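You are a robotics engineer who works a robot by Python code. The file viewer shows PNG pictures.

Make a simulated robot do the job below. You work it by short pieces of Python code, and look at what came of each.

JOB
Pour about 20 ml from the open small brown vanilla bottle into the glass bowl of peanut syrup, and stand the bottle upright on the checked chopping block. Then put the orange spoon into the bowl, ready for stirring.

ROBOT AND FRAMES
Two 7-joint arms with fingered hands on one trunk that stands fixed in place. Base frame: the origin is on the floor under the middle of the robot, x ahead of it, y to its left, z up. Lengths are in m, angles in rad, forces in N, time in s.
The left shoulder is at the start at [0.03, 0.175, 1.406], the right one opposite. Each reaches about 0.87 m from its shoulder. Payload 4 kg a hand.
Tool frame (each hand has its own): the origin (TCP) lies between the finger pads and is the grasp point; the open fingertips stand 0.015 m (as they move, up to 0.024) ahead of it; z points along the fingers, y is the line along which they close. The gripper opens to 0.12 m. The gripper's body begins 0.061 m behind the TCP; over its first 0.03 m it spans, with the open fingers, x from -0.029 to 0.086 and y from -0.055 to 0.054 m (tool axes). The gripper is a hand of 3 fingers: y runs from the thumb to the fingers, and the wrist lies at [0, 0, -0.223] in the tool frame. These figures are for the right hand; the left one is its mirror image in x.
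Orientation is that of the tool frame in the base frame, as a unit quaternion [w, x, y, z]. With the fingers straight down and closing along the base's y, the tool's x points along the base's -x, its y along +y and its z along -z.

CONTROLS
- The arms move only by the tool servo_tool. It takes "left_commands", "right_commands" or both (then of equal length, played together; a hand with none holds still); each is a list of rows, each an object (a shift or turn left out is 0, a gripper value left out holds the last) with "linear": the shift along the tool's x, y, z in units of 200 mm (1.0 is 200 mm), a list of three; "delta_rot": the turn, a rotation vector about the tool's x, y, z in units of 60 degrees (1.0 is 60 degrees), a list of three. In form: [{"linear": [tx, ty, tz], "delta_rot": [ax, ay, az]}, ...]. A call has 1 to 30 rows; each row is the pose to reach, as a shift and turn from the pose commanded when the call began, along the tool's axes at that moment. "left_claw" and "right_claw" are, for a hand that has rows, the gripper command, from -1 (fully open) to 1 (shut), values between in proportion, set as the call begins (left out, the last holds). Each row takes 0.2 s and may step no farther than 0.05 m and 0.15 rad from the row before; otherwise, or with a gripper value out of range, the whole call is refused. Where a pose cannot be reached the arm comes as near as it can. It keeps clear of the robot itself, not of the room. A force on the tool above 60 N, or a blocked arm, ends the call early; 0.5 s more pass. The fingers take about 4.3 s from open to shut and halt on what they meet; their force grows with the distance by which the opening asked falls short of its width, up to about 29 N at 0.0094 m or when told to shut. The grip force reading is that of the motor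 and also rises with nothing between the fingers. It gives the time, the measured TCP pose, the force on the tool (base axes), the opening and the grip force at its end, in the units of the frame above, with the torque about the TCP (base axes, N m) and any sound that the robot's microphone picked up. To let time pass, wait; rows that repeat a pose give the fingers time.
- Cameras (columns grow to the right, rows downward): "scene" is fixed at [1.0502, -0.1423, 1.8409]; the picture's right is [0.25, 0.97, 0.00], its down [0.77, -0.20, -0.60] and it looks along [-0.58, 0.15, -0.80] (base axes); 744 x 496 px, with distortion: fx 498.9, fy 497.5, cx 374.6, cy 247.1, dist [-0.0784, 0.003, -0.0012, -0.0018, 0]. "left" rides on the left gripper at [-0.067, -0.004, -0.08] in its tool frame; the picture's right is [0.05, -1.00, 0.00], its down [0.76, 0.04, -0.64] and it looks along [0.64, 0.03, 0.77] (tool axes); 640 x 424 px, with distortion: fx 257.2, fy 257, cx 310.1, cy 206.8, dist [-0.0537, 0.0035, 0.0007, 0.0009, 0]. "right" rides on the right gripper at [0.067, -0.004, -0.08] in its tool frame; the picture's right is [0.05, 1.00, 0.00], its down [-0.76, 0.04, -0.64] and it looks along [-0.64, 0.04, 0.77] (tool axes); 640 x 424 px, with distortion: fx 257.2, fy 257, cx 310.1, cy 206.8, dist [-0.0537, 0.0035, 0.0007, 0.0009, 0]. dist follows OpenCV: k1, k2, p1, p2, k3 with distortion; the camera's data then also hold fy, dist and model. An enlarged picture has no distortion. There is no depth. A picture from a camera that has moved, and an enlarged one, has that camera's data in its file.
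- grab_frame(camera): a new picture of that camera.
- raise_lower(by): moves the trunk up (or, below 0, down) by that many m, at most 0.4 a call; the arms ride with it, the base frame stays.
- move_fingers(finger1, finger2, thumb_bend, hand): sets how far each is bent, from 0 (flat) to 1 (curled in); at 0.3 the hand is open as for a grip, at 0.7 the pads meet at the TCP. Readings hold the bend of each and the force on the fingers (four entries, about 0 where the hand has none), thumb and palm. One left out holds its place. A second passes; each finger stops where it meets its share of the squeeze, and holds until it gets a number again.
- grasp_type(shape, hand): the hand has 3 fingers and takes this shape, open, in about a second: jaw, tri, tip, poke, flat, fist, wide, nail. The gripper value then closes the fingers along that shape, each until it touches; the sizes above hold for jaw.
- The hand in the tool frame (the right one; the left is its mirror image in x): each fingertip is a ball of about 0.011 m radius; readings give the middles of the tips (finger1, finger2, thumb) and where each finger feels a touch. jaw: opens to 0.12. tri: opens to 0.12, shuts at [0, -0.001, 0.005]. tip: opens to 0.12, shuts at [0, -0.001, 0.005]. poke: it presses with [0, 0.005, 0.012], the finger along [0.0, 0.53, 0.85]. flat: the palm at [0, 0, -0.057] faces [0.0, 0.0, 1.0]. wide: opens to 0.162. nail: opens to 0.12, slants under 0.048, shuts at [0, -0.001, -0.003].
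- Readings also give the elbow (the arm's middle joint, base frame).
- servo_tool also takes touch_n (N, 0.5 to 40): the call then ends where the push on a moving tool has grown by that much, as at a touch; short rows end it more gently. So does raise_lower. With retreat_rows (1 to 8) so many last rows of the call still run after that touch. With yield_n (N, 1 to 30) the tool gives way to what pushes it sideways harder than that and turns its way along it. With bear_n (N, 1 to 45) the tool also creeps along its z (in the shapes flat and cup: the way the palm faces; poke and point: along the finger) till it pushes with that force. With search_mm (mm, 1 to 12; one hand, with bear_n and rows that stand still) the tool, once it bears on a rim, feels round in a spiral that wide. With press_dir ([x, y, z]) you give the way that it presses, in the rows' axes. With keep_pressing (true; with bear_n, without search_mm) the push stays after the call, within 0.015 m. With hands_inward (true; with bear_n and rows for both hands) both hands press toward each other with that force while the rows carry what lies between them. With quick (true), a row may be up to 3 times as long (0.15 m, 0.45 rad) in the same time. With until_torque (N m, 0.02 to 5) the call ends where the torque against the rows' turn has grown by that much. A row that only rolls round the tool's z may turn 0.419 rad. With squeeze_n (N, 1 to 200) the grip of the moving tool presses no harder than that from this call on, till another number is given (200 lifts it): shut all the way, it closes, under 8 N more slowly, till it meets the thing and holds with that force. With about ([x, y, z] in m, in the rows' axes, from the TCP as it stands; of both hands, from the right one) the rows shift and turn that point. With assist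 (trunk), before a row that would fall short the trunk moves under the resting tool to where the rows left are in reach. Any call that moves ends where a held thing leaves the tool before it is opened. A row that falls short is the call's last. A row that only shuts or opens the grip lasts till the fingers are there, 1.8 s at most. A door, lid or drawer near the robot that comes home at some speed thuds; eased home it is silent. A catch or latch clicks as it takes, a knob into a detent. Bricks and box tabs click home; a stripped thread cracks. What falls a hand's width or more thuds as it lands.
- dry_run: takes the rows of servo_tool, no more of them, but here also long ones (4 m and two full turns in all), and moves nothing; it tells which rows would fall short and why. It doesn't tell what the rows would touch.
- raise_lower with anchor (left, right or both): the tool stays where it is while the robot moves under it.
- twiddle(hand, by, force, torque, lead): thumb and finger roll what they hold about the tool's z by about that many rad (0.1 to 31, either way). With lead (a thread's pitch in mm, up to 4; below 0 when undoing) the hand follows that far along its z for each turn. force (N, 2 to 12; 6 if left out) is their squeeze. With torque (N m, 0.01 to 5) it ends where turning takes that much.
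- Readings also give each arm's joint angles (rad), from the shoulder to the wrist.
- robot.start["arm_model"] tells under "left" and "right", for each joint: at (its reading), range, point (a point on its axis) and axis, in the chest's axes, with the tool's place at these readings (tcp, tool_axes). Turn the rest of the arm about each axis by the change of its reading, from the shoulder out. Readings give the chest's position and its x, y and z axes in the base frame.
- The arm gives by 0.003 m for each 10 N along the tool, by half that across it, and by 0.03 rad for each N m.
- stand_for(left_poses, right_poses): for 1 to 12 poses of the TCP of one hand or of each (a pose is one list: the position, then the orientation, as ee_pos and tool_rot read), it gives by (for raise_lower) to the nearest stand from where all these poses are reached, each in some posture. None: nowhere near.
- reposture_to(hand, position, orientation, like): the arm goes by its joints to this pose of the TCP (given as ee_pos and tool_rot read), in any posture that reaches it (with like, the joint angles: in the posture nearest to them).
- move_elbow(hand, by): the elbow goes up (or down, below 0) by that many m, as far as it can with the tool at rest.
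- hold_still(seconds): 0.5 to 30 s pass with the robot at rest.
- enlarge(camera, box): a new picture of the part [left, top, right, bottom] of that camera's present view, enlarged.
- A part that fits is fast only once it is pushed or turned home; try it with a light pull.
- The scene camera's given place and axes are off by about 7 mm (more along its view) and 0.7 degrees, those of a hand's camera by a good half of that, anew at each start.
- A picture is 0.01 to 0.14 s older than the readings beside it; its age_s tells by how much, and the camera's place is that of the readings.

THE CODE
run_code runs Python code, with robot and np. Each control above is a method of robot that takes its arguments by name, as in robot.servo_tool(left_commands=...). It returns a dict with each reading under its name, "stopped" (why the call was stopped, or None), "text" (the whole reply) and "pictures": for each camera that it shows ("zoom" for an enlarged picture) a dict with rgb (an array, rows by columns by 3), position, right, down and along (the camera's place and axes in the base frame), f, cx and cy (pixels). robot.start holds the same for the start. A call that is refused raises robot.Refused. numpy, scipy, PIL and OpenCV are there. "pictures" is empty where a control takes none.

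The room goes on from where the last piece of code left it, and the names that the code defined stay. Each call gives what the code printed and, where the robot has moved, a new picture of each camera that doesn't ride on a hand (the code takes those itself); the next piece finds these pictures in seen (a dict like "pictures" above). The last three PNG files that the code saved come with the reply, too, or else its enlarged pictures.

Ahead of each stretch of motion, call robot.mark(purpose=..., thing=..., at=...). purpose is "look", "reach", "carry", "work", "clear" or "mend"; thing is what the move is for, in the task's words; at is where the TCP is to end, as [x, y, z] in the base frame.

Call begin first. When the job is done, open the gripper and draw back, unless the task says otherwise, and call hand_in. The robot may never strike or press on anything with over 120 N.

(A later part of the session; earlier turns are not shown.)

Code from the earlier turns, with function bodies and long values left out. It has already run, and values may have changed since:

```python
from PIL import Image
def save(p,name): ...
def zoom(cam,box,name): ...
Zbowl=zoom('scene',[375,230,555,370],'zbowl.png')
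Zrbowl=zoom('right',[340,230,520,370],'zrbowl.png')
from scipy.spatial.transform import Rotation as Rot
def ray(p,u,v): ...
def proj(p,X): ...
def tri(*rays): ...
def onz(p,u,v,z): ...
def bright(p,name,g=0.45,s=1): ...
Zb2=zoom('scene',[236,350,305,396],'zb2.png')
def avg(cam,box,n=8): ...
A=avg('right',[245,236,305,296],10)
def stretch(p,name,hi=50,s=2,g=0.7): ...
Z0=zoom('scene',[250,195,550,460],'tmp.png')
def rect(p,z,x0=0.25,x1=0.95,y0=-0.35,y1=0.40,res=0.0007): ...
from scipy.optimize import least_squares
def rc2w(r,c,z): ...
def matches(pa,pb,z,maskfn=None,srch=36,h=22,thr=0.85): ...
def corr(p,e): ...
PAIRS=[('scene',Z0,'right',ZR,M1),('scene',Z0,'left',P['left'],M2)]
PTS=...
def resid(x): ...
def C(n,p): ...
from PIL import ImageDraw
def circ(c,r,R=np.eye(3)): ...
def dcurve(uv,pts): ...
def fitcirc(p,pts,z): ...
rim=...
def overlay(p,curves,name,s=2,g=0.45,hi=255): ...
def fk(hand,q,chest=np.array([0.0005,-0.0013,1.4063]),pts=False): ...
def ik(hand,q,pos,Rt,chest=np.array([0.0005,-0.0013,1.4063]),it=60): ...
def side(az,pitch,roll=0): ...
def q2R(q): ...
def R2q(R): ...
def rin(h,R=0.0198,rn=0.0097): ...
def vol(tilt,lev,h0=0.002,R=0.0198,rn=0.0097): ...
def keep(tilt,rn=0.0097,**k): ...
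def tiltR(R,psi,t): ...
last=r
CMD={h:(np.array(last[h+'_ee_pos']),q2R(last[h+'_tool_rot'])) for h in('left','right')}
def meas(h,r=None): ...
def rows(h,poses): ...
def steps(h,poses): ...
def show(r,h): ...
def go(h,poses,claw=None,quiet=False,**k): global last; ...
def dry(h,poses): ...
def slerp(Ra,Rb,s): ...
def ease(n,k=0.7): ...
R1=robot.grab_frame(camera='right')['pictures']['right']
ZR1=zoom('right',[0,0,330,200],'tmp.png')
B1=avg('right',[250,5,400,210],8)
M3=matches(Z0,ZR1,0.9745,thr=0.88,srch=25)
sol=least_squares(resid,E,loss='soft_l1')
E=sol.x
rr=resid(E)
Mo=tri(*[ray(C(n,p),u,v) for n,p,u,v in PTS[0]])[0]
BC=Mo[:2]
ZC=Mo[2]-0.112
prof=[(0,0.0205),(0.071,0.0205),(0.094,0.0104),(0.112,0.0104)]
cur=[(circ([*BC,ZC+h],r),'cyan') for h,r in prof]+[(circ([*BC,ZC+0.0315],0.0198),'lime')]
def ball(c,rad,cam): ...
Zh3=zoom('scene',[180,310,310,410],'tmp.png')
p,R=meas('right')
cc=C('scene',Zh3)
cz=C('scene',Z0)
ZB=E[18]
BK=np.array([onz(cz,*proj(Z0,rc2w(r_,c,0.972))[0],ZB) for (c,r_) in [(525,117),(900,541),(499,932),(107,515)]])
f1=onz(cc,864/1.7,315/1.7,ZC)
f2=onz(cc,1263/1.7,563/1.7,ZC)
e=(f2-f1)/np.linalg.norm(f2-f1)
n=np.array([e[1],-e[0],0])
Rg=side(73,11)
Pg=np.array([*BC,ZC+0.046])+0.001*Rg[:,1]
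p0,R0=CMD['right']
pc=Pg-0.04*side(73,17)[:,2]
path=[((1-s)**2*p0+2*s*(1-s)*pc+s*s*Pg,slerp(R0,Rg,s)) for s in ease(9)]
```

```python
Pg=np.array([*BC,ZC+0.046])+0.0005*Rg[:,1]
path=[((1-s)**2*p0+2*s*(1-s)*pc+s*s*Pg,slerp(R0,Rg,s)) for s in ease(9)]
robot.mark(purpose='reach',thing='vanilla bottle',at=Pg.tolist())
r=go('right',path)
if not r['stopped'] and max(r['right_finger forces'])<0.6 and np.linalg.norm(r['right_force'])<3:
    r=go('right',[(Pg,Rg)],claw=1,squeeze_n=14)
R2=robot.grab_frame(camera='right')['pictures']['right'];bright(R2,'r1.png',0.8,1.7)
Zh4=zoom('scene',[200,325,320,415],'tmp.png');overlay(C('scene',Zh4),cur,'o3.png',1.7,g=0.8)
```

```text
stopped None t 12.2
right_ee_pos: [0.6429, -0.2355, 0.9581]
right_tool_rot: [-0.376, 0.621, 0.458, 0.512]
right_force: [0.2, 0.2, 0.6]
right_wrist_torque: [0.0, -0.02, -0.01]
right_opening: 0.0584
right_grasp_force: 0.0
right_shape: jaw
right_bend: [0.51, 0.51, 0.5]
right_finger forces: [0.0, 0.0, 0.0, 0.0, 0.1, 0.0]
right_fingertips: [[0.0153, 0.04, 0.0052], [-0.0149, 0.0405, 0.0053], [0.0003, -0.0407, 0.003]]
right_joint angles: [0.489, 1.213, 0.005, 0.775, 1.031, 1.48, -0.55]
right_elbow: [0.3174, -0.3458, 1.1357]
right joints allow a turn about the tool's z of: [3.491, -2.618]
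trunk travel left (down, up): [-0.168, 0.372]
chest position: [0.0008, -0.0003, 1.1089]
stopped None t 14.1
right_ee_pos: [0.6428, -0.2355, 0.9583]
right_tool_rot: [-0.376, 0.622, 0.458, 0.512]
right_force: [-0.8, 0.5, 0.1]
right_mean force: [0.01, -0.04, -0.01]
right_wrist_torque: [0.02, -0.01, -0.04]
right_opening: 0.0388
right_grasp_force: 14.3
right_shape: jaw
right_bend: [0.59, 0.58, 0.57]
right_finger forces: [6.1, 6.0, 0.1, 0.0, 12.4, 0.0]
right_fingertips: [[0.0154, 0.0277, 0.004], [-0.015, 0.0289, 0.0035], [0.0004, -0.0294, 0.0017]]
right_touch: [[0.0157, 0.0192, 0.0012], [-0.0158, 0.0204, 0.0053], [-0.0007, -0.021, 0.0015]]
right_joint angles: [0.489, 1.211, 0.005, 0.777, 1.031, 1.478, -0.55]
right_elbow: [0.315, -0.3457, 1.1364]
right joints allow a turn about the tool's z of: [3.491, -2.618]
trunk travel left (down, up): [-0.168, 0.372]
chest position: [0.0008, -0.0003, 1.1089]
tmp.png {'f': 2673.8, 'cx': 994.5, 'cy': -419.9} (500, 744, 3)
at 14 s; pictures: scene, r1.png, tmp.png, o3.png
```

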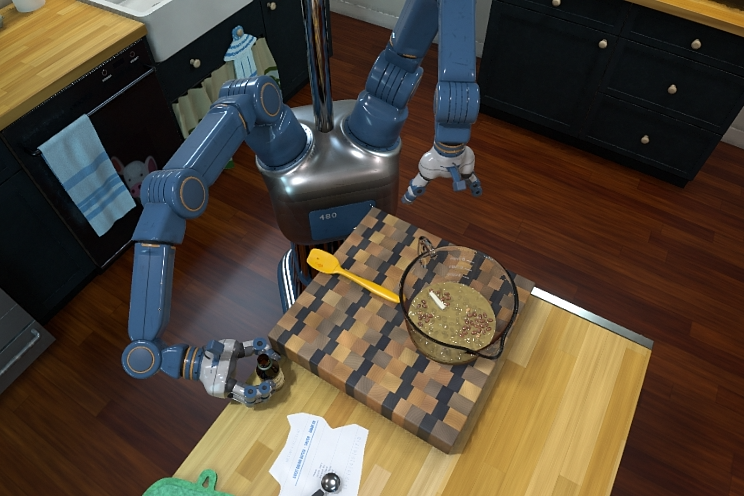

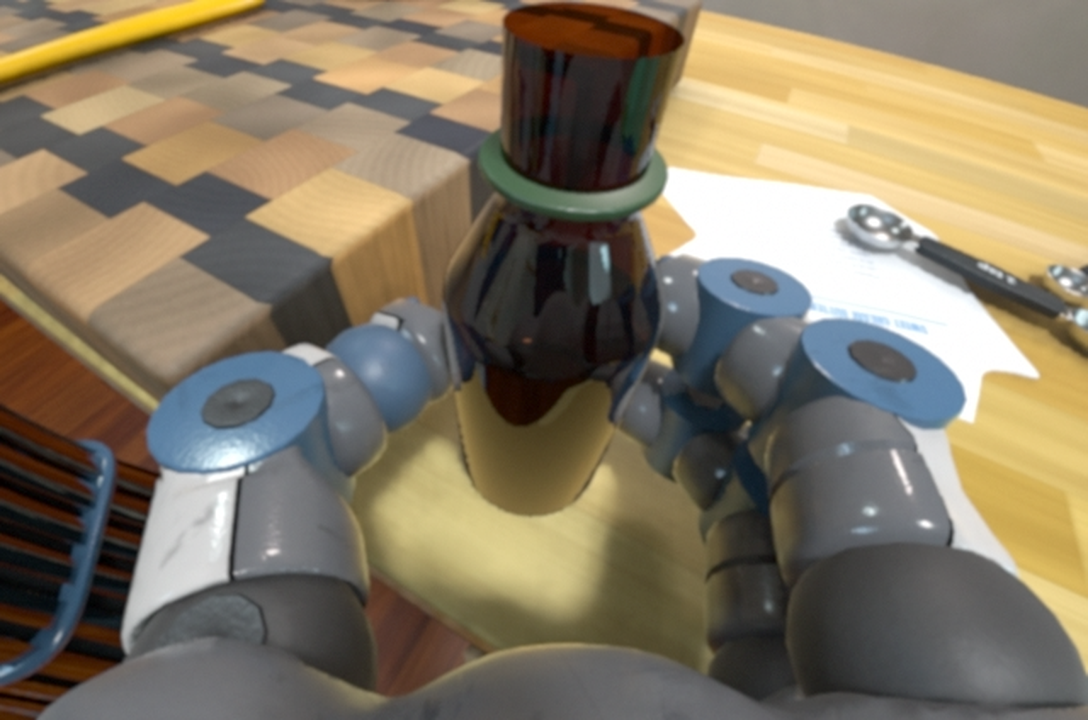

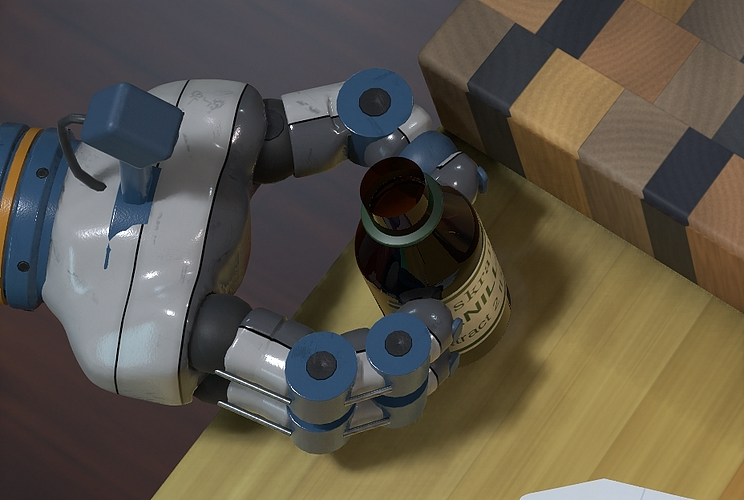

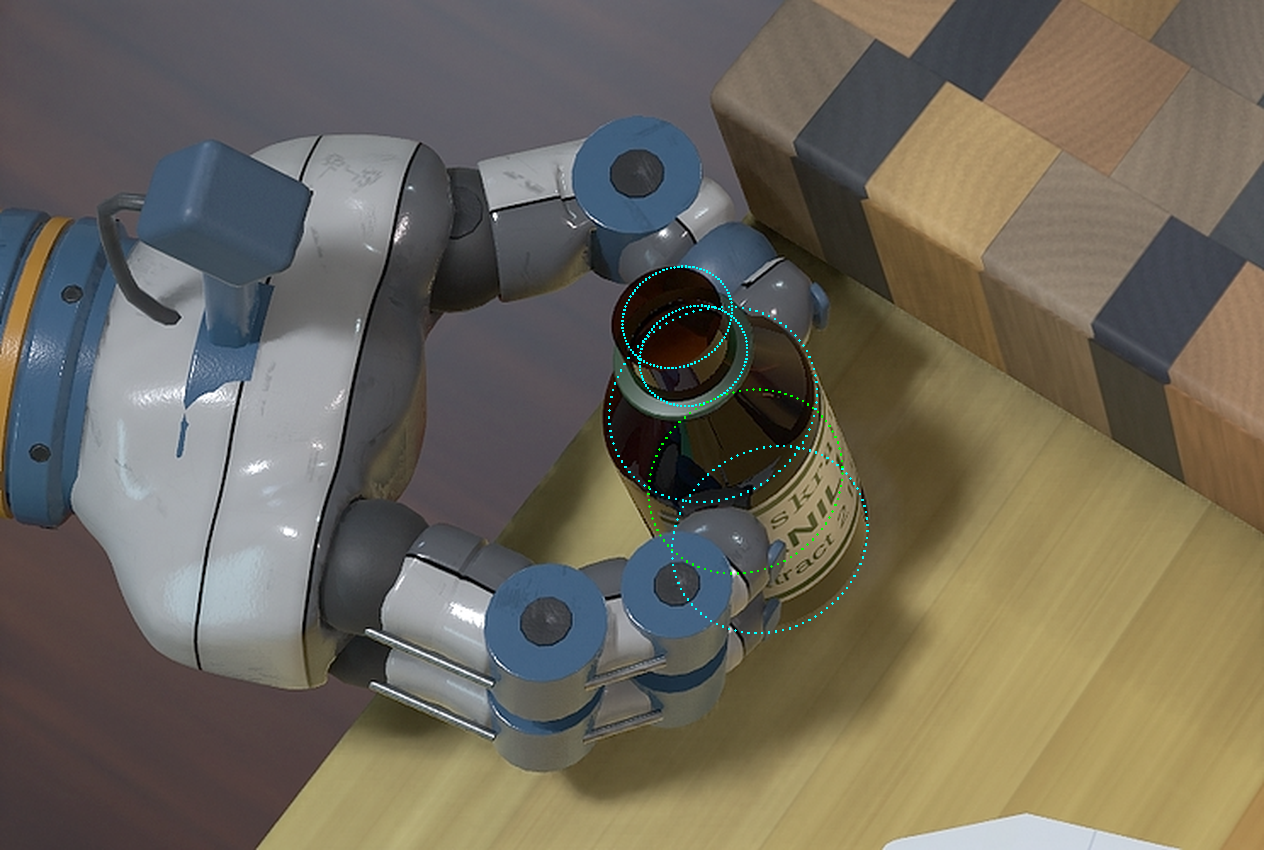

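```python
cb=C('scene',Zbowl);crb=C('right',Zrbowl)
rimr=[(260,322),(272,292),(300,271),(325,260),(275,348)]
def f(x): return np.r_[[np.linalg.norm(onz(cb,u,v,x[2])[:2]-x[:2])-x[3] for u,v in rim],[np.linalg.norm(onz(crb,u,v,x[2])[:2]-x[:2])-x[3] for u,v in rimr]]
s_=least_squares(f,[0.643,0.116,1.103,0.1]);BW=s_.x;print(BW,s_.fun)
pm,Rm=meas('right');GR=(pm,Rm)
mouth_w=onz(C('scene',Zh4),393,187,Mo[2]);print(mouth_w)
bt=Rm.T@(mouth_w-np.r_[BC,ZC]);bt/=np.linalg.norm(bt);mt=Rm.T@(mouth_w-pm);print(bt,mt)
PSI=145;AZP=93
mdir=np.array([np.cos(np.radians(PSI)),np.sin(np.radians(PSI)),0])
def upright(az):
    R=side(az,11);b=R@bt;v=np.cross(b,[0,0,1]);return Rot.from_rotvec(v/np.linalg.norm(v)*np.arcsin(np.linalg.norm(v))).as_matrix()@R
LIP=np.array([BW[0],BW[1],0])-0.005*mdir
def pour(t):
    R=tiltR(upright(AZP),PSI,t);p=LIP-R@mt;p[2]=np.interp(t,[60,70,85,100],[1.175,1.166,1.155,1.158]);return p,R
Pe,Re=pour(70);p0,R0=CMD['right']
def bez(ps,s):
    ps=[np.array(p,float) for p in ps]
    while len(ps)>1: ps=[a*(1-s)+b*s for a,b in zip(ps,ps[1:])]
    return ps[0]
def sm(s,a,b): t=np.clip((s-a)/(b-a),0,1);return 0.5*t+0.5*(3*t*t-2*t**3)
path=[]
for s in ease(30,0.8):
    Ru=slerp(R0,upright(AZP),sm(s,0.25,0.95))
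    path.append((bez([p0,p0+[0,-0.005,0.17],[0.665,-0.13,1.23],Pe],s),tiltR(Ru,PSI,70*sm(s,0.5,1))))
for p_,R_ in path[::2]:
    base=p_+R_@(mt-0.112*bt);mo=p_+R_@mt
    print(p_,round(np.degrees(np.arccos((R_@bt)[2]))),'base',np.linalg.norm(base[:2]-BW[:2]).round(3),base[2].round(3),'mouth',np.linalg.norm(mo[:2]-BW[:2]).round(3),'thumbz',(p_+R_@[0,-0.052,-0.03])[2].round(3),'wrist',p_-0.223*R_[:,2])
dry('right',path);dry('right',path[1::2]+[pour(t) for t in (80,90,100)])
```

```text
[0.6421 0.1173 1.1021 0.1014] [-0.0011 -0.0006  0.0001  0.0008  0.0013  0.0002 -0.0014 -0.0008  0.0006
  0.0006  0.0019  0.0007 -0.0011  0.001   0.0005 -0.0017 -0.0011]
[ 0.6432 -0.2357  1.0251]
[ 0.9783  0.0046 -0.2073] [ 0.0655  0.0006 -0.0129]
[ 0.6439 -0.2343  0.9638] 1 base 0.35 0.919 mouth 0.352 thumbz 0.97 wrist [ 0.5799 -0.4436  1.0063]
[ 0.644  -0.2342  0.9803] 1 base 0.35 0.935 mouth 0.352 thumbz 0.986 wrist [ 0.58   -0.4435  1.0229]
[ 0.6444 -0.2326  1.0044] 1 base 0.348 0.959 mouth 0.35 thumbz 1.01 wrist [ 0.5804 -0.442   1.047 ]
[ 0.6454 -0.2281  1.0337] 1 base 0.344 0.988 mouth 0.346 thumbz 1.039 wrist [ 0.5814 -0.4375  1.0762]
[ 0.6472 -0.2193  1.0654] 1 base 0.335 1.02 mouth 0.337 thumbz 1.071 wrist [ 0.5832 -0.4286  1.1079]
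[ 0.6499 -0.205   1.0969] 1 base 0.321 1.052 mouth 0.323 thumbz 1.103 wrist [ 0.5904 -0.4156  1.1397]
[ 0.6537 -0.1845  1.1259] 1 base 0.301 1.081 mouth 0.302 thumbz 1.132 wrist [ 0.6027 -0.3973  1.1691]
[ 0.6585 -0.158   1.1503] 1 base 0.274 1.105 mouth 0.276 thumbz 1.156 wrist [ 0.6185 -0.373   1.194 ]
[ 0.664  -0.1259  1.1686] 9 base 0.248 1.124 mouth 0.237 thumbz 1.169 wrist [ 0.629  -0.3376  1.2294]
[ 0.6702 -0.0897  1.1802] 23 base 0.22 1.139 mouth 0.191 thumbz 1.174 wrist [ 0.6324 -0.292   1.2659]
[ 0.6766 -0.0512  1.1851] 38 base 0.192 1.149 mouth 0.144 thumbz 1.173 wrist [ 0.6276 -0.2387  1.2954]
[ 0.6829 -0.0128  1.1843] 51 base 0.165 1.155 mouth 0.1 thumbz 1.169 wrist [ 0.6183 -0.1837  1.3122]
[0.6886 0.0225 1.1796] 60 base 0.141 1.157 mouth 0.061 thumbz 1.162 wrist [ 0.6096 -0.1343  1.3171]
[0.6932 0.0517 1.1733] 66 base 0.123 1.155 mouth 0.03 thumbz 1.155 wrist [ 0.604  -0.0958  1.3147]
[0.6963 0.0719 1.1677] 69 base 0.113 1.151 mouth 0.009 thumbz 1.148 wrist [ 0.601  -0.0714  1.3096]
(np.float64(0.01973663003323742), 0.13201132257765769)
every row is in reach
right fingertips at the last pose, as now bent (base frame): [[0.704, 0.099, 1.187], [0.725, 0.079, 1.181], [0.68, 0.067, 1.142]]
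(np.float64(0.039334128679825504), 0.26102342004325463)
every row is in reach
right fingertips at the last pose, as now bent (base frame): [[0.698, 0.103, 1.173], [0.719, 0.083, 1.182], [0.693, 0.058, 1.133]]
at 14 s; pictures: scene
```

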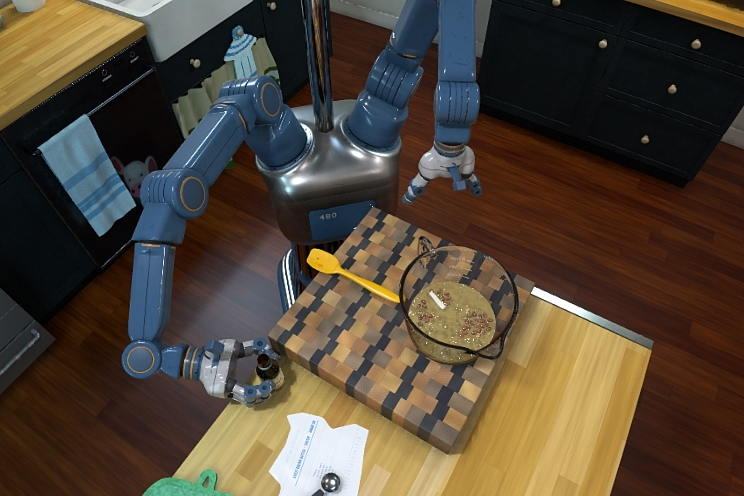

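```python
PSI=137;AZP=85
mdir=np.array([np.cos(np.radians(PSI)),np.sin(np.radians(PSI)),0]);LIP=np.array([BW[0],BW[1],0])-0.005*mdir
Pe,Re=pour(70);p0,R0=CMD['right'];path=[]
for s in ease(30,0.8):
    Ru=slerp(R0,upright(AZP),sm(s,0.3,0.95))
    path.append((bez([p0,p0+[0.003,-0.005,0.17],[0.635,-0.12,1.23],Pe],s),tiltR(Ru,PSI,70*sm(s,0.52,1))))
print(steps('right',path));d=robot.dry_run(right_commands=rows('right',path))['text'];print(d)
if d.startswith('every'):
    robot.mark(purpose='carry',thing='vanilla bottle',at=Pe.tolist())
    r=go('right',path)
    R3=robot.grab_frame(camera='right')['pictures']['right'];bright(R3,'r1.png',0.7,1.7)
    Z5=zoom('scene',[385,225,535,345],'z5.png')
```

```text
(np.float64(0.01906666970764607), 0.13440954833753158)
every row is in reach
right fingertips at the last pose, as now bent (base frame): [[0.701, 0.09, 1.187], [0.719, 0.067, 1.181], [0.673, 0.062, 1.142]]
stopped None t 20.6
right_ee_pos: [0.6914, 0.0691, 1.1648]
right_tool_rot: [0.097, 0.439, 0.792, 0.413]
right_force: [-0.7, 0.3, -1.1]
right_wrist_torque: [0.02, 0.01, 0.0]
right_opening: 0.0385
right_grasp_force: 13.8
right_shape: jaw
right_bend: [0.59, 0.58, 0.57]
right_finger forces: [5.7, 5.6, 0.0, 0.0, 12.2, 0.0]
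right_fingertips: [[0.0154, 0.0277, 0.004], [-0.0152, 0.028, 0.0036], [0.0004, -0.0294, 0.0017]]
right_touch: [[0.0152, 0.0201, 0.0018], [-0.0143, 0.0195, 0.0059], [0.0005, -0.0214, 0.0]]
right_joint angles: [-0.429, 0.838, -0.236, 1.019, 0.485, 0.702, -0.611]
right_elbow: [0.2789, -0.1426, 1.3293]
right joints allow a turn about the tool's z of: [3.84, -2.967]
trunk travel left (down, up): [-0.168, 0.372]
chest position: [0.0011, -0.0008, 1.1067]
z5.png {'f': 2047.7, 'cx': 16.9, 'cy': 91.5} (500, 744, 3)
at 21 s; pictures: scene, r1.png, z5.png
```

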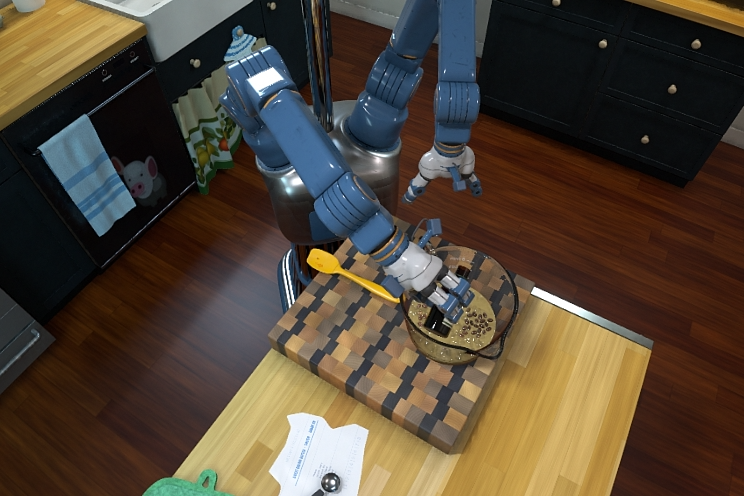

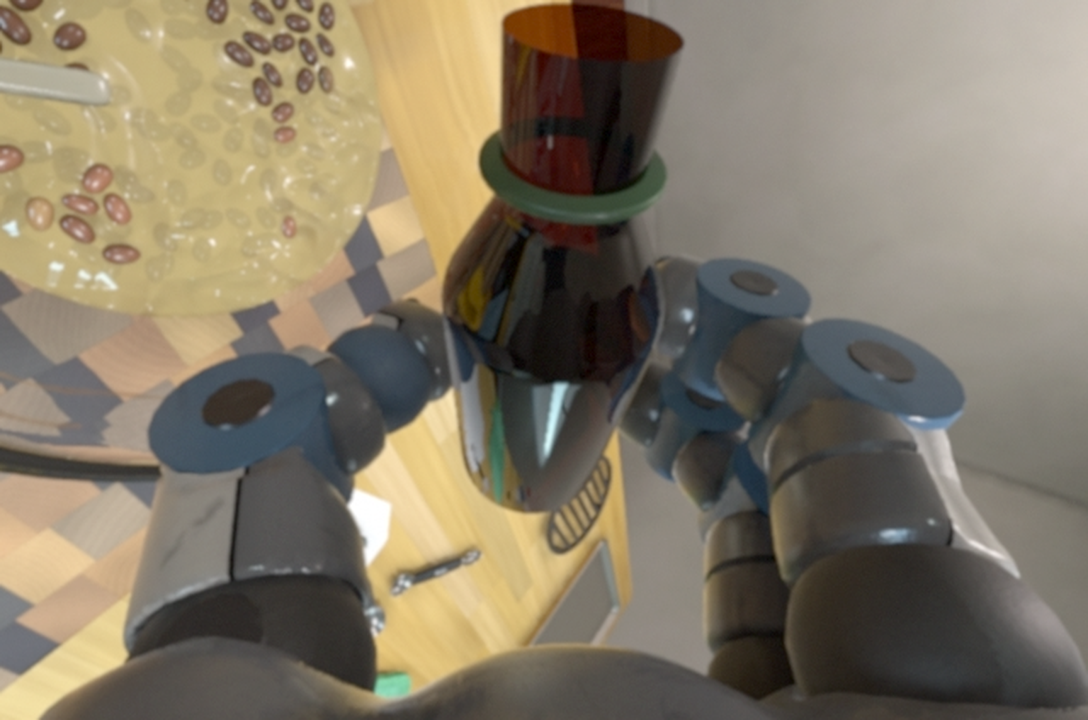

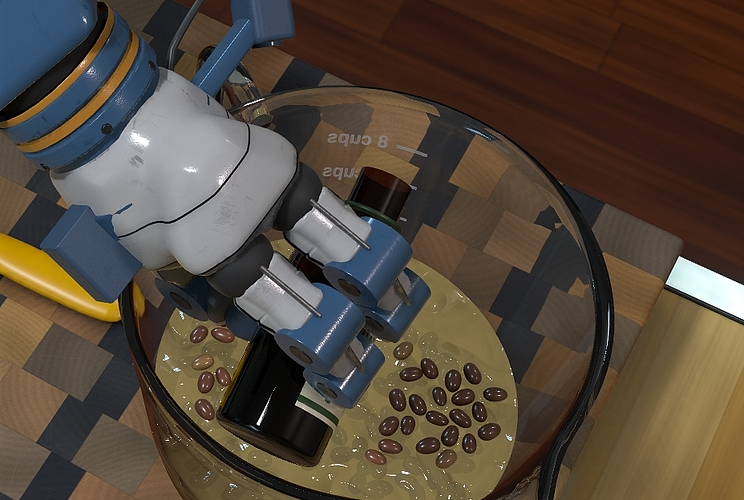

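```python
robot.mark(purpose='look',thing='vanilla bottle (weigh before pouring)',at=Pe.tolist())
r=robot.hold_still(seconds=10);last=r;print(r['text'])
W0=r
B3=avg('right',[235,0,425,310],8);stretch(B3,'b1.png',70,2.6)
S3=avg('scene',[412,258,492,342],6);stretch(S3,'s1.png',50,2.2)
```

```text
time_s: 30.6
left_ee_pos: [0.3926, 0.175, 1.0813]
left_tool_rot: [0.0, 0.0, 1.0, 0.0]
left_force: [-1.5, -0.3, 0.6]
left_mean force: [-0.08, 0.05, -0.01]
left_wrist_torque: [0.02, -0.03, 0.03]
left_opening: 0.1199
left_grasp_force: 0.0
left_shape: jaw
left_bend: [0.3, 0.3, 0.3]
left_finger forces: [0.0, 0.0, 0.0, 0.1, 0.0, 0.1]
left_fingertips: [[-0.0149, 0.071, 0.0046], [0.0149, 0.0709, 0.0048], [-0.0005, -0.073, 0.0024]]
left_joint angles: [-0.62, 0.183, -0.485, 1.977, -0.298, 1.072, 1.864]
left_elbow: [0.1114, 0.247, 1.4206]
right_ee_pos: [0.6909, 0.0692, 1.1649]
right_tool_rot: [0.096, 0.44, 0.792, 0.414]
right_force: [0.3, -0.5, -0.8]
right_mean force: [-0.05, 0.0, -1.07]
right_wrist_torque: [0.0, 0.01, 0.0]
right_opening: 0.0369
right_grasp_force: 13.9
right_shape: jaw
right_bend: [0.59, 0.59, 0.58]
right_finger forces: [5.2, 5.6, 0.0, 0.0, 12.0, 0.1]
right_fingertips: [[0.0152, 0.0274, 0.0056], [-0.0162, 0.0285, 0.0031], [0.0004, -0.0314, 0.003]]
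right_touch: [[0.0149, 0.0188, 0.0016], [-0.0152, 0.0204, 0.0059], [0.0003, -0.0222, 0.0021]]
right_joint angles: [-0.431, 0.836, -0.234, 1.023, 0.485, 0.7, -0.611]
right_elbow: [0.2787, -0.1423, 1.3268]
trunk travel left (down, up): [-0.168, 0.372]
chest position: [0.0011, -0.001, 1.1067]
chest axes: [[1.0, 0.0, -0.0005], [0.0, 1.0, 0.0], [0.0005, 0.0, 1.0]]
at 31 s; pictures: scene, b1.png, s1.png
```

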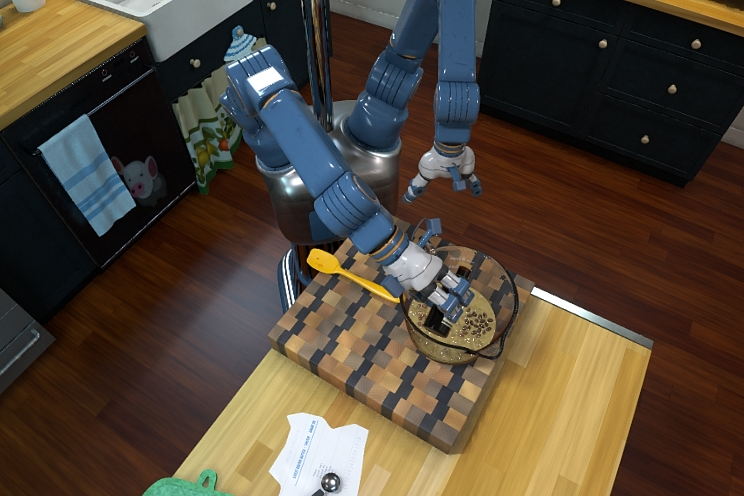

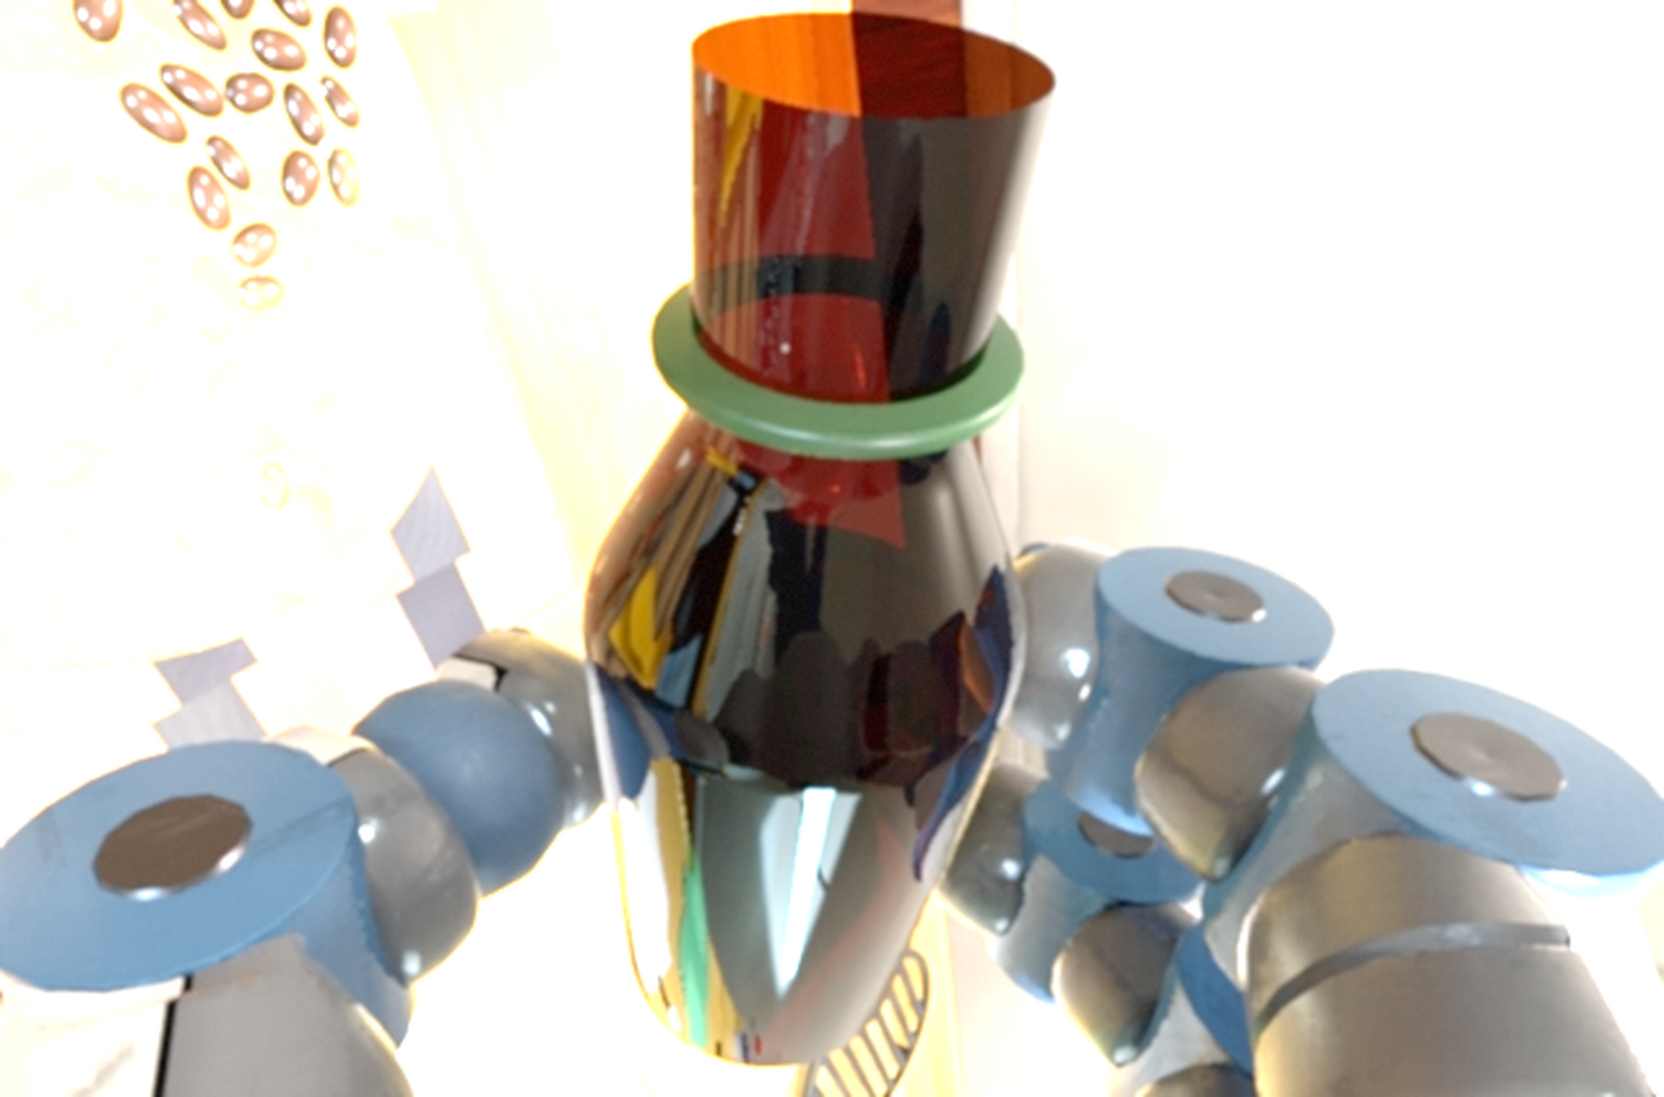

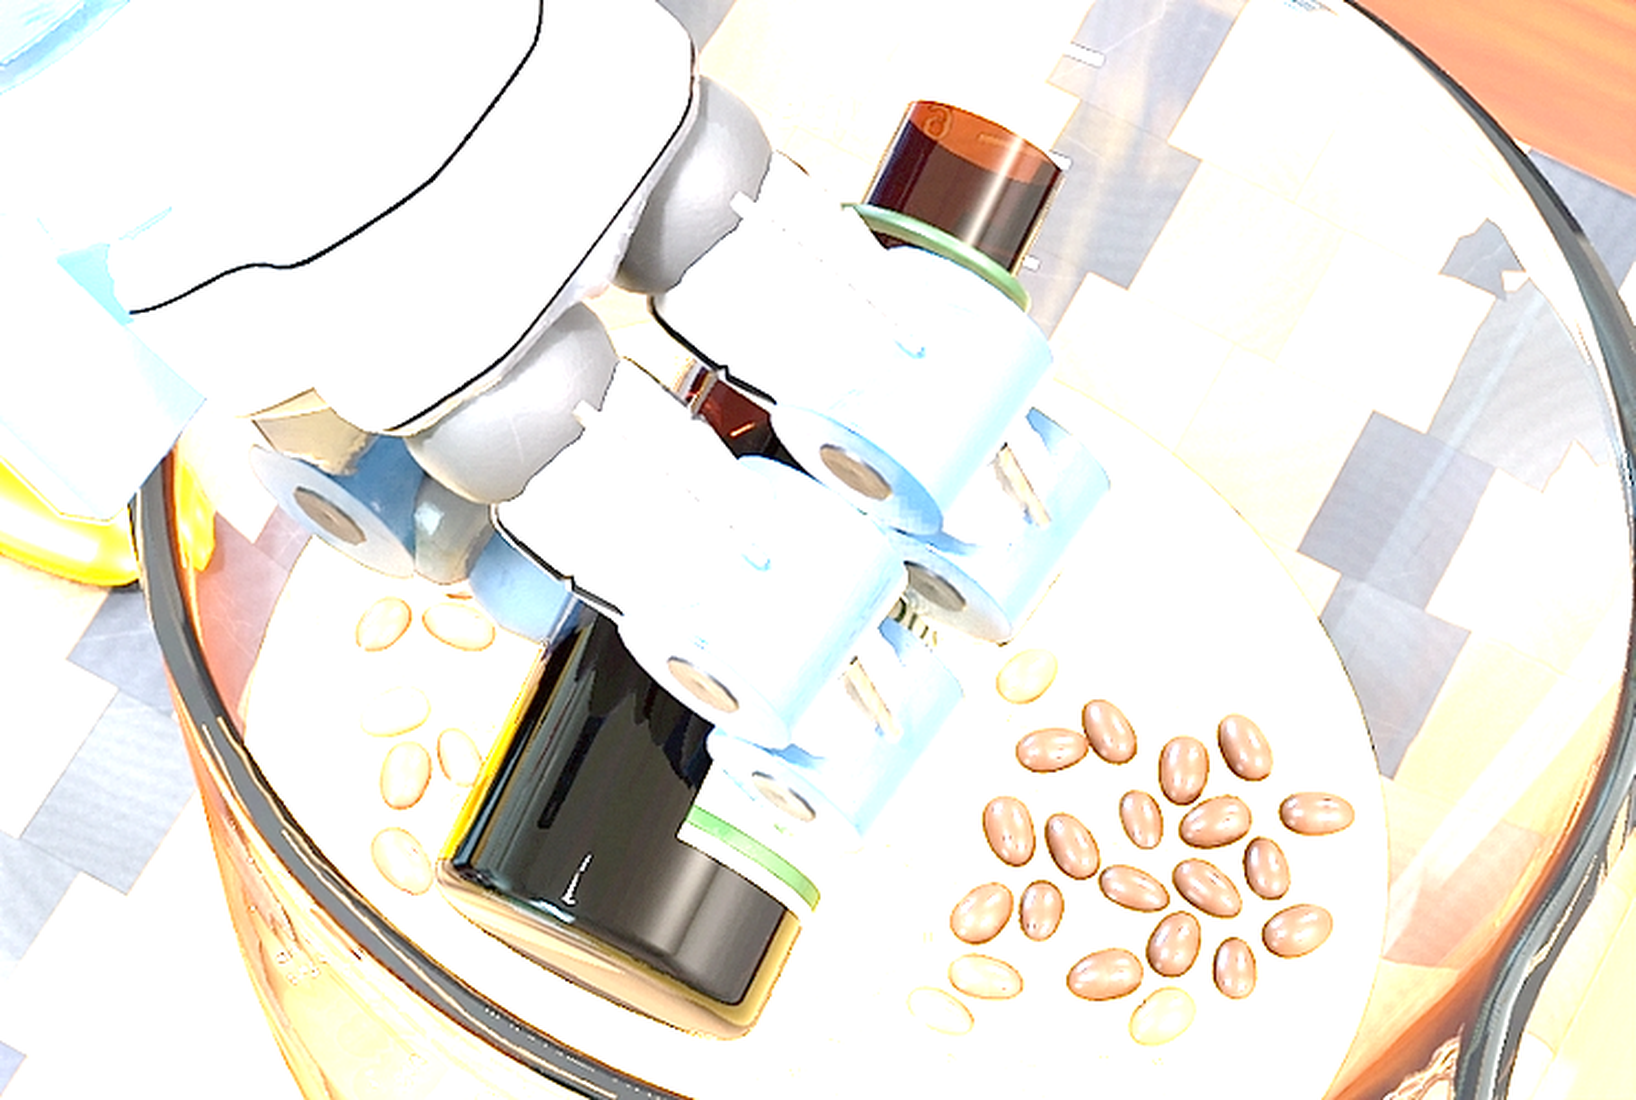

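```python
from scipy.ndimage import map_coordinates, gaussian_filter
def frame(b):
    a=np.cross(b,[0.3,0.1,0.0]if abs(b[2])>0.9 else [0,0,1.]);a/=np.linalg.norm(a);return np.stack([a,np.cross(b,a),b],1)
def sil(cam,base,b,h,r,sgn):
    c=base+h*b;d=cam['position']-c;d=d-(d@b)*b;D=np.linalg.norm(d);u=d/D;v=np.cross(b,u)
    ca=r/D;return c+r*(ca*u+sgn*np.sqrt(1-ca*ca)*v)
def mpt(cam,base,b,sh,it):
    k=it[0]
    if k=='body': return sil(cam,base,b,it[1],sh[0],it[2]),b
    if k=='neck': return sil(cam,base,b,it[1],sh[1],it[2]),b
    F=frame(b);a=it[1];e=F[:,0]*np.cos(a)+F[:,1]*np.sin(a)
    if k=='mouth': return base+sh[2]*b+sh[1]*e,np.cross(b,e)
    if k=='base': return base+0.0015*b+(sh[0]-0.0002)*e,np.cross(b,e)
def detect(cam,base,b,sh,items,w=5):
    im=gaussian_filter((cam['rgb']/255.)**0.8,(0.6,0.6,0));out=[]
    for it in items:
        X,t=mpt(cam,base,b,sh,it);uv=proj(cam,[X,X+t*1e-4]);tt=uv[1]-uv[0];tt/=np.linalg.norm(tt);n=np.array([-tt[1],tt[0]])
        s=np.arange(-w,w+.01,0.25);pr=0
        for o in(-1,0,1):
            q=uv[0]+o*tt+s[:,None]*n;pr=pr+np.stack([map_coordinates(im[...,c],[q[:,1],q[:,0]],order=1) for c in range(3)],1)
        g=np.linalg.norm(np.gradient(gaussian_filter(pr,(2,0)),axis=0),axis=1);i=g.argmax()
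        if 1<i<len(s)-2 and g[i]>0.008: out.append((it,uv[0]+s[i]*n,n))
    return out
def basearc(cam,base,b):
    F=frame(b);d=cam['position']-base;a0=np.arctan2(d@F[:,1],d@F[:,0])+(0 if d@b>0 else np.pi);return [('base',a0+a) for a in np.linspace(-0.9,0.9,9)]
def items(cam,base,b,hb=(0.005,0.06)):
    return [('body',h,s) for h in np.linspace(*hb,10) for s in(-1,1)]+[('neck',h,s) for h in np.linspace(0.102,0.11,4) for s in(-1,1)]+[('mouth',a) for a in np.linspace(0,2*np.pi,24,endpoint=False)]+basearc(cam,base,b)
pm,Rm=meas('right');UP=np.array([0,0,1.])
def unpack(x):
    sh=x[:3];b0=x[3:6];b=np.array([1,x[9],x[10]]);b/=np.linalg.norm(b);return sh,b0,x[6:9],b
views=[(C('right',B1),0,(0.005,0.06)),(C('right',A),0,(0.02,0.06)),(C('scene',Zb2),0,(0.005,0.06)),(C('right',B3),1,(0.004,0.03)),(C('scene',S3),2,(0.004,0.022))]
x=np.r_[0.0206,0.0104,0.112,BC,ZC,mt-0.112*bt,bt[1]/bt[0],bt[2]/bt[0],0,0,0]
def vpose(x,k):
    sh,b0,bs_,b=unpack(x)
    return (b0,UP) if k==0 else (pm+Rm@bs_+(x[11:14] if k==2 else 0),Rm@b)
for w in (9,5,3):
    det=[detect(c,*vpose(x,k),x[:3],items(c,*vpose(x,k),hb),w) for c,k,hb in views]
    def f(x):
        o=list(x[11:14]/0.003)
        for (c,k,hb),D in zip(views,det):
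            base,b=vpose(x,k)
            o+=[(proj(c,mpt(c,base,b,x[:3],it)[0])[0]-uv)@n for it,uv,n in D]
        return np.array(o)
    s_=least_squares(f,x,loss='cauchy',f_scale=0.7,x_scale=0.001);x=s_.x;print(x*1000,np.median(np.abs(s_.fun)))
SH,B0,baset,bt2=unpack(x);print(bt,bt2,'tilt',np.degrees(np.arccos((Rm@bt2)[2])),np.degrees(np.arccos((Rm@bt)[2])))
print(np.sqrt(np.diag(np.linalg.inv(s_.jac.T@s_.jac)))*0.5*1000)
def redmap(p,name,s=2.6,lo=-3,hi=12,k=1.1,crop=None,curves=[]):
    a=p['rgb']/255.;l=a**2.2;d=gaussian_filter(l[...,0]-k*l[...,1],0.8);d=np.sign(d)*np.abs(d)**0.5*255
    im=Image.fromarray((np.clip((d-lo)/(hi-lo),0,1)*255).astype(np.uint8)).convert('RGB');im=im.resize((int(im.width*s),int(im.height*s)),Image.LANCZOS)
    dr=ImageDraw.Draw(im)
    for W,col in curves:
        for u,v in (proj(p,W)+.5)*s-.5: dr.ellipse([u-.8,v-.8,u+.8,v+.8],fill=col)
    im.save(name)
redmap(B3,'b2.png',lo=-8,hi=25)
```

```text
[  21.2118   10.4769  114.0805  643.2018 -233.9823  911.0796  -45.4663
   -1.8061    9.1696   11.9012 -202.3276    0.9578    2.5806   -4.0264] 0.6513335801338316
[  21.1375   10.5322  114.2373  643.2282 -233.8973  910.8786  -45.6565
   -1.7532    9.0556    5.0785 -195.7493    3.2262    1.1705    0.0954] 0.5341068218766946
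[  21.1505   10.5241  114.3641  643.2405 -233.9082  910.7625  -45.8238
   -1.5269    8.6961    1.0365 -192.8266    2.8598    1.6332   -0.7285] 0.43707622400227086
[ 0.9783  0.0046 -0.2073] [ 0.9819  0.001  -0.1893] tilt 70.73684350640295 69.92459403393535
[0.0253 0.0162 0.1061 0.0236 0.0222 0.1057 0.1064 0.0733 0.1438 0.7238
 0.8686 0.3995 0.2444 0.6347]
at 31 s; pictures: b2.png
```

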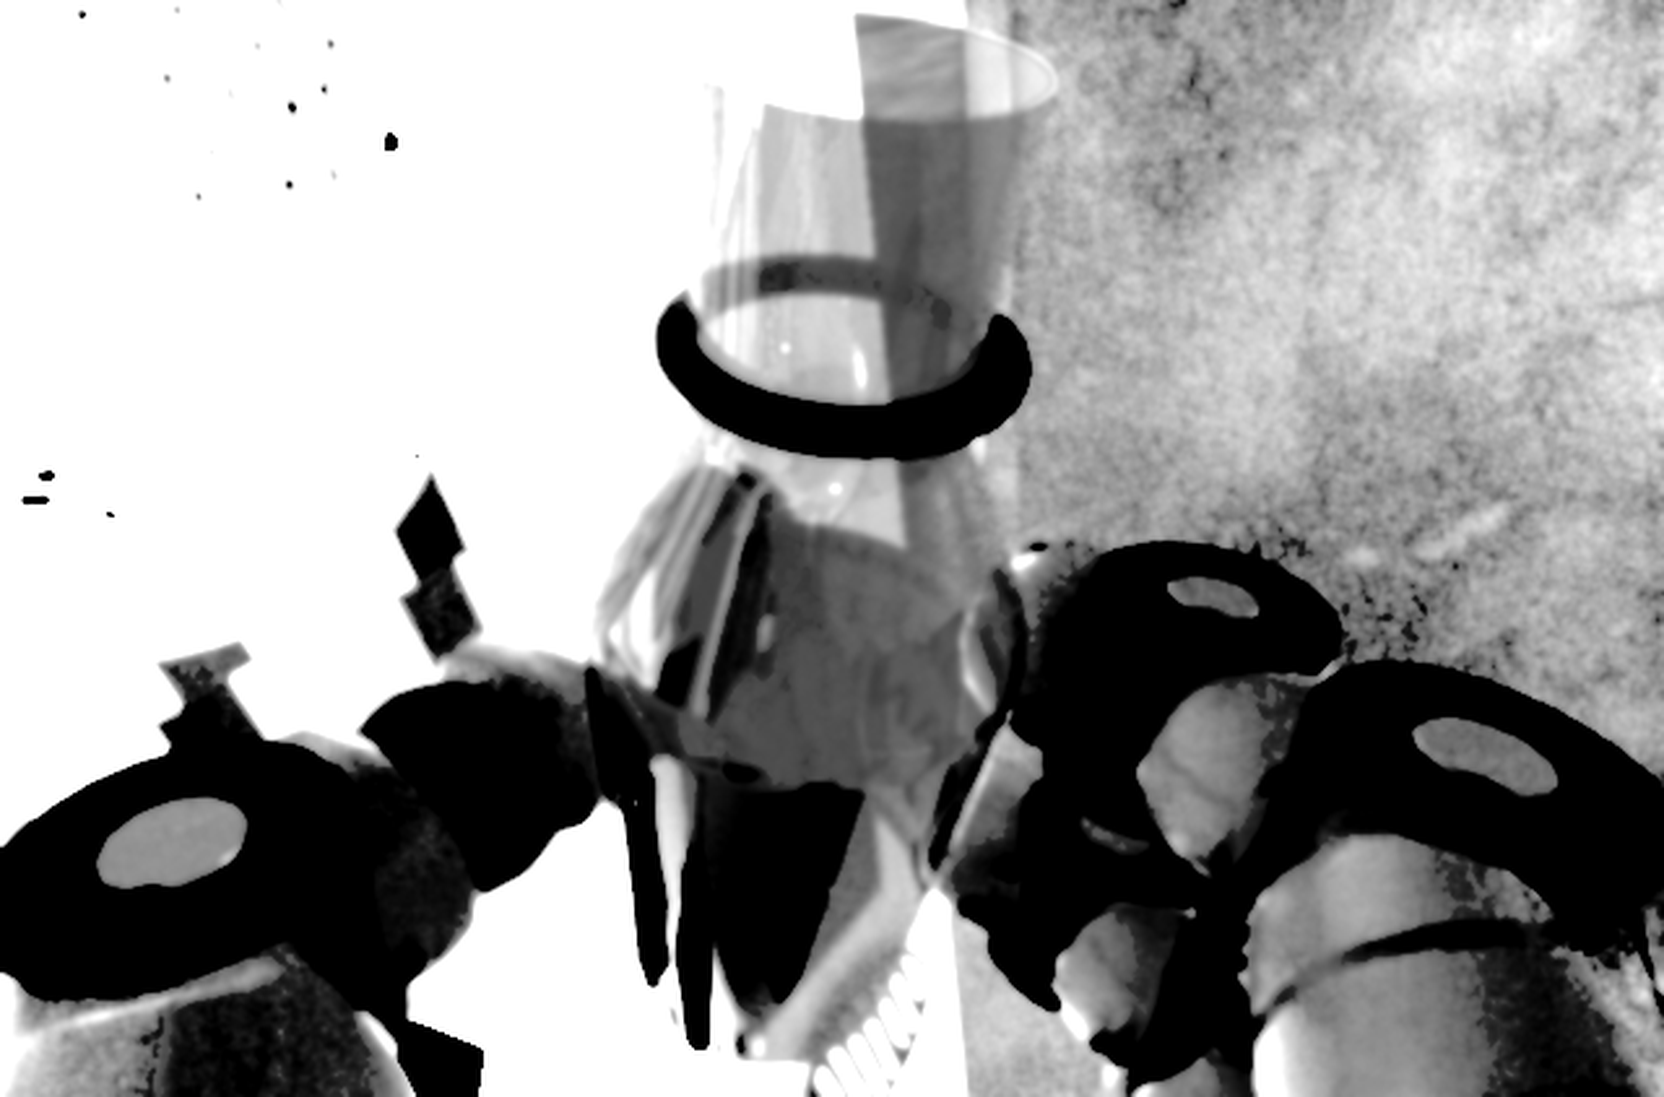

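```python
def ov(p,curves,name,crop,s,hi=70,g=0.7):
    a=np.clip(p['rgb']/hi,0,1)**g
    im=Image.fromarray((a*255).astype(np.uint8)).crop(crop);im=im.resize((int(im.width*s),int(im.height*s)),Image.BICUBIC)
    d=ImageDraw.Draw(im)
    for W,col in curves:
        uv=(proj(p,W)+0.5-np.array(crop[:2]))*s-0.5
        for u,v in uv[::8] if len(uv)>400 else uv: d.ellipse([u-1,v-1,u+1,v+1],fill=col)
    im.save(name)
def hr(cam,base,b,u,v):
    o,d=ray(cam,u,v);n=np.cross(b,d);n/=np.linalg.norm(n);t=np.linalg.lstsq(np.stack([b,-d,n],1),o-base,rcond=None)[0];return np.array([t[0],t[2]])*1000
def outl(cam,base,b,RI=0.0194,H0=0.0035):
    F=frame(b)
    return [(np.array([sil(cam,base,b,h,SH[0],s) for h in np.arange(0,0.072,0.002) for s in(-1,1)]),'cyan'),(circ(base,SH[0],F),'cyan'),(circ(base+SH[2]*b,SH[1],F),'cyan'),
      (np.array([sil(cam,base,b,h,RI,s) for h in np.arange(H0,0.072,0.002) for s in(-1,1)]),'magenta'),(circ(base+H0*b,RI,F),'magenta')]
c=views[4][0];ov(c,outl(c,*vpose(x,2)),'o1.png',(180,260,400,490),5,hi=120)
c=views[3][0];ov(c,outl(c,*vpose(x,1))[:3],'o2.png',(200,0,440,422),3,hi=140)
c=views[0][0];ov(c,outl(c,*vpose(x,0))[:3],'o3.png',(200,0,440,422),3,hi=140)
```

```text
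at 31 s; pictures: o1.png, o2.png, o3.png
```

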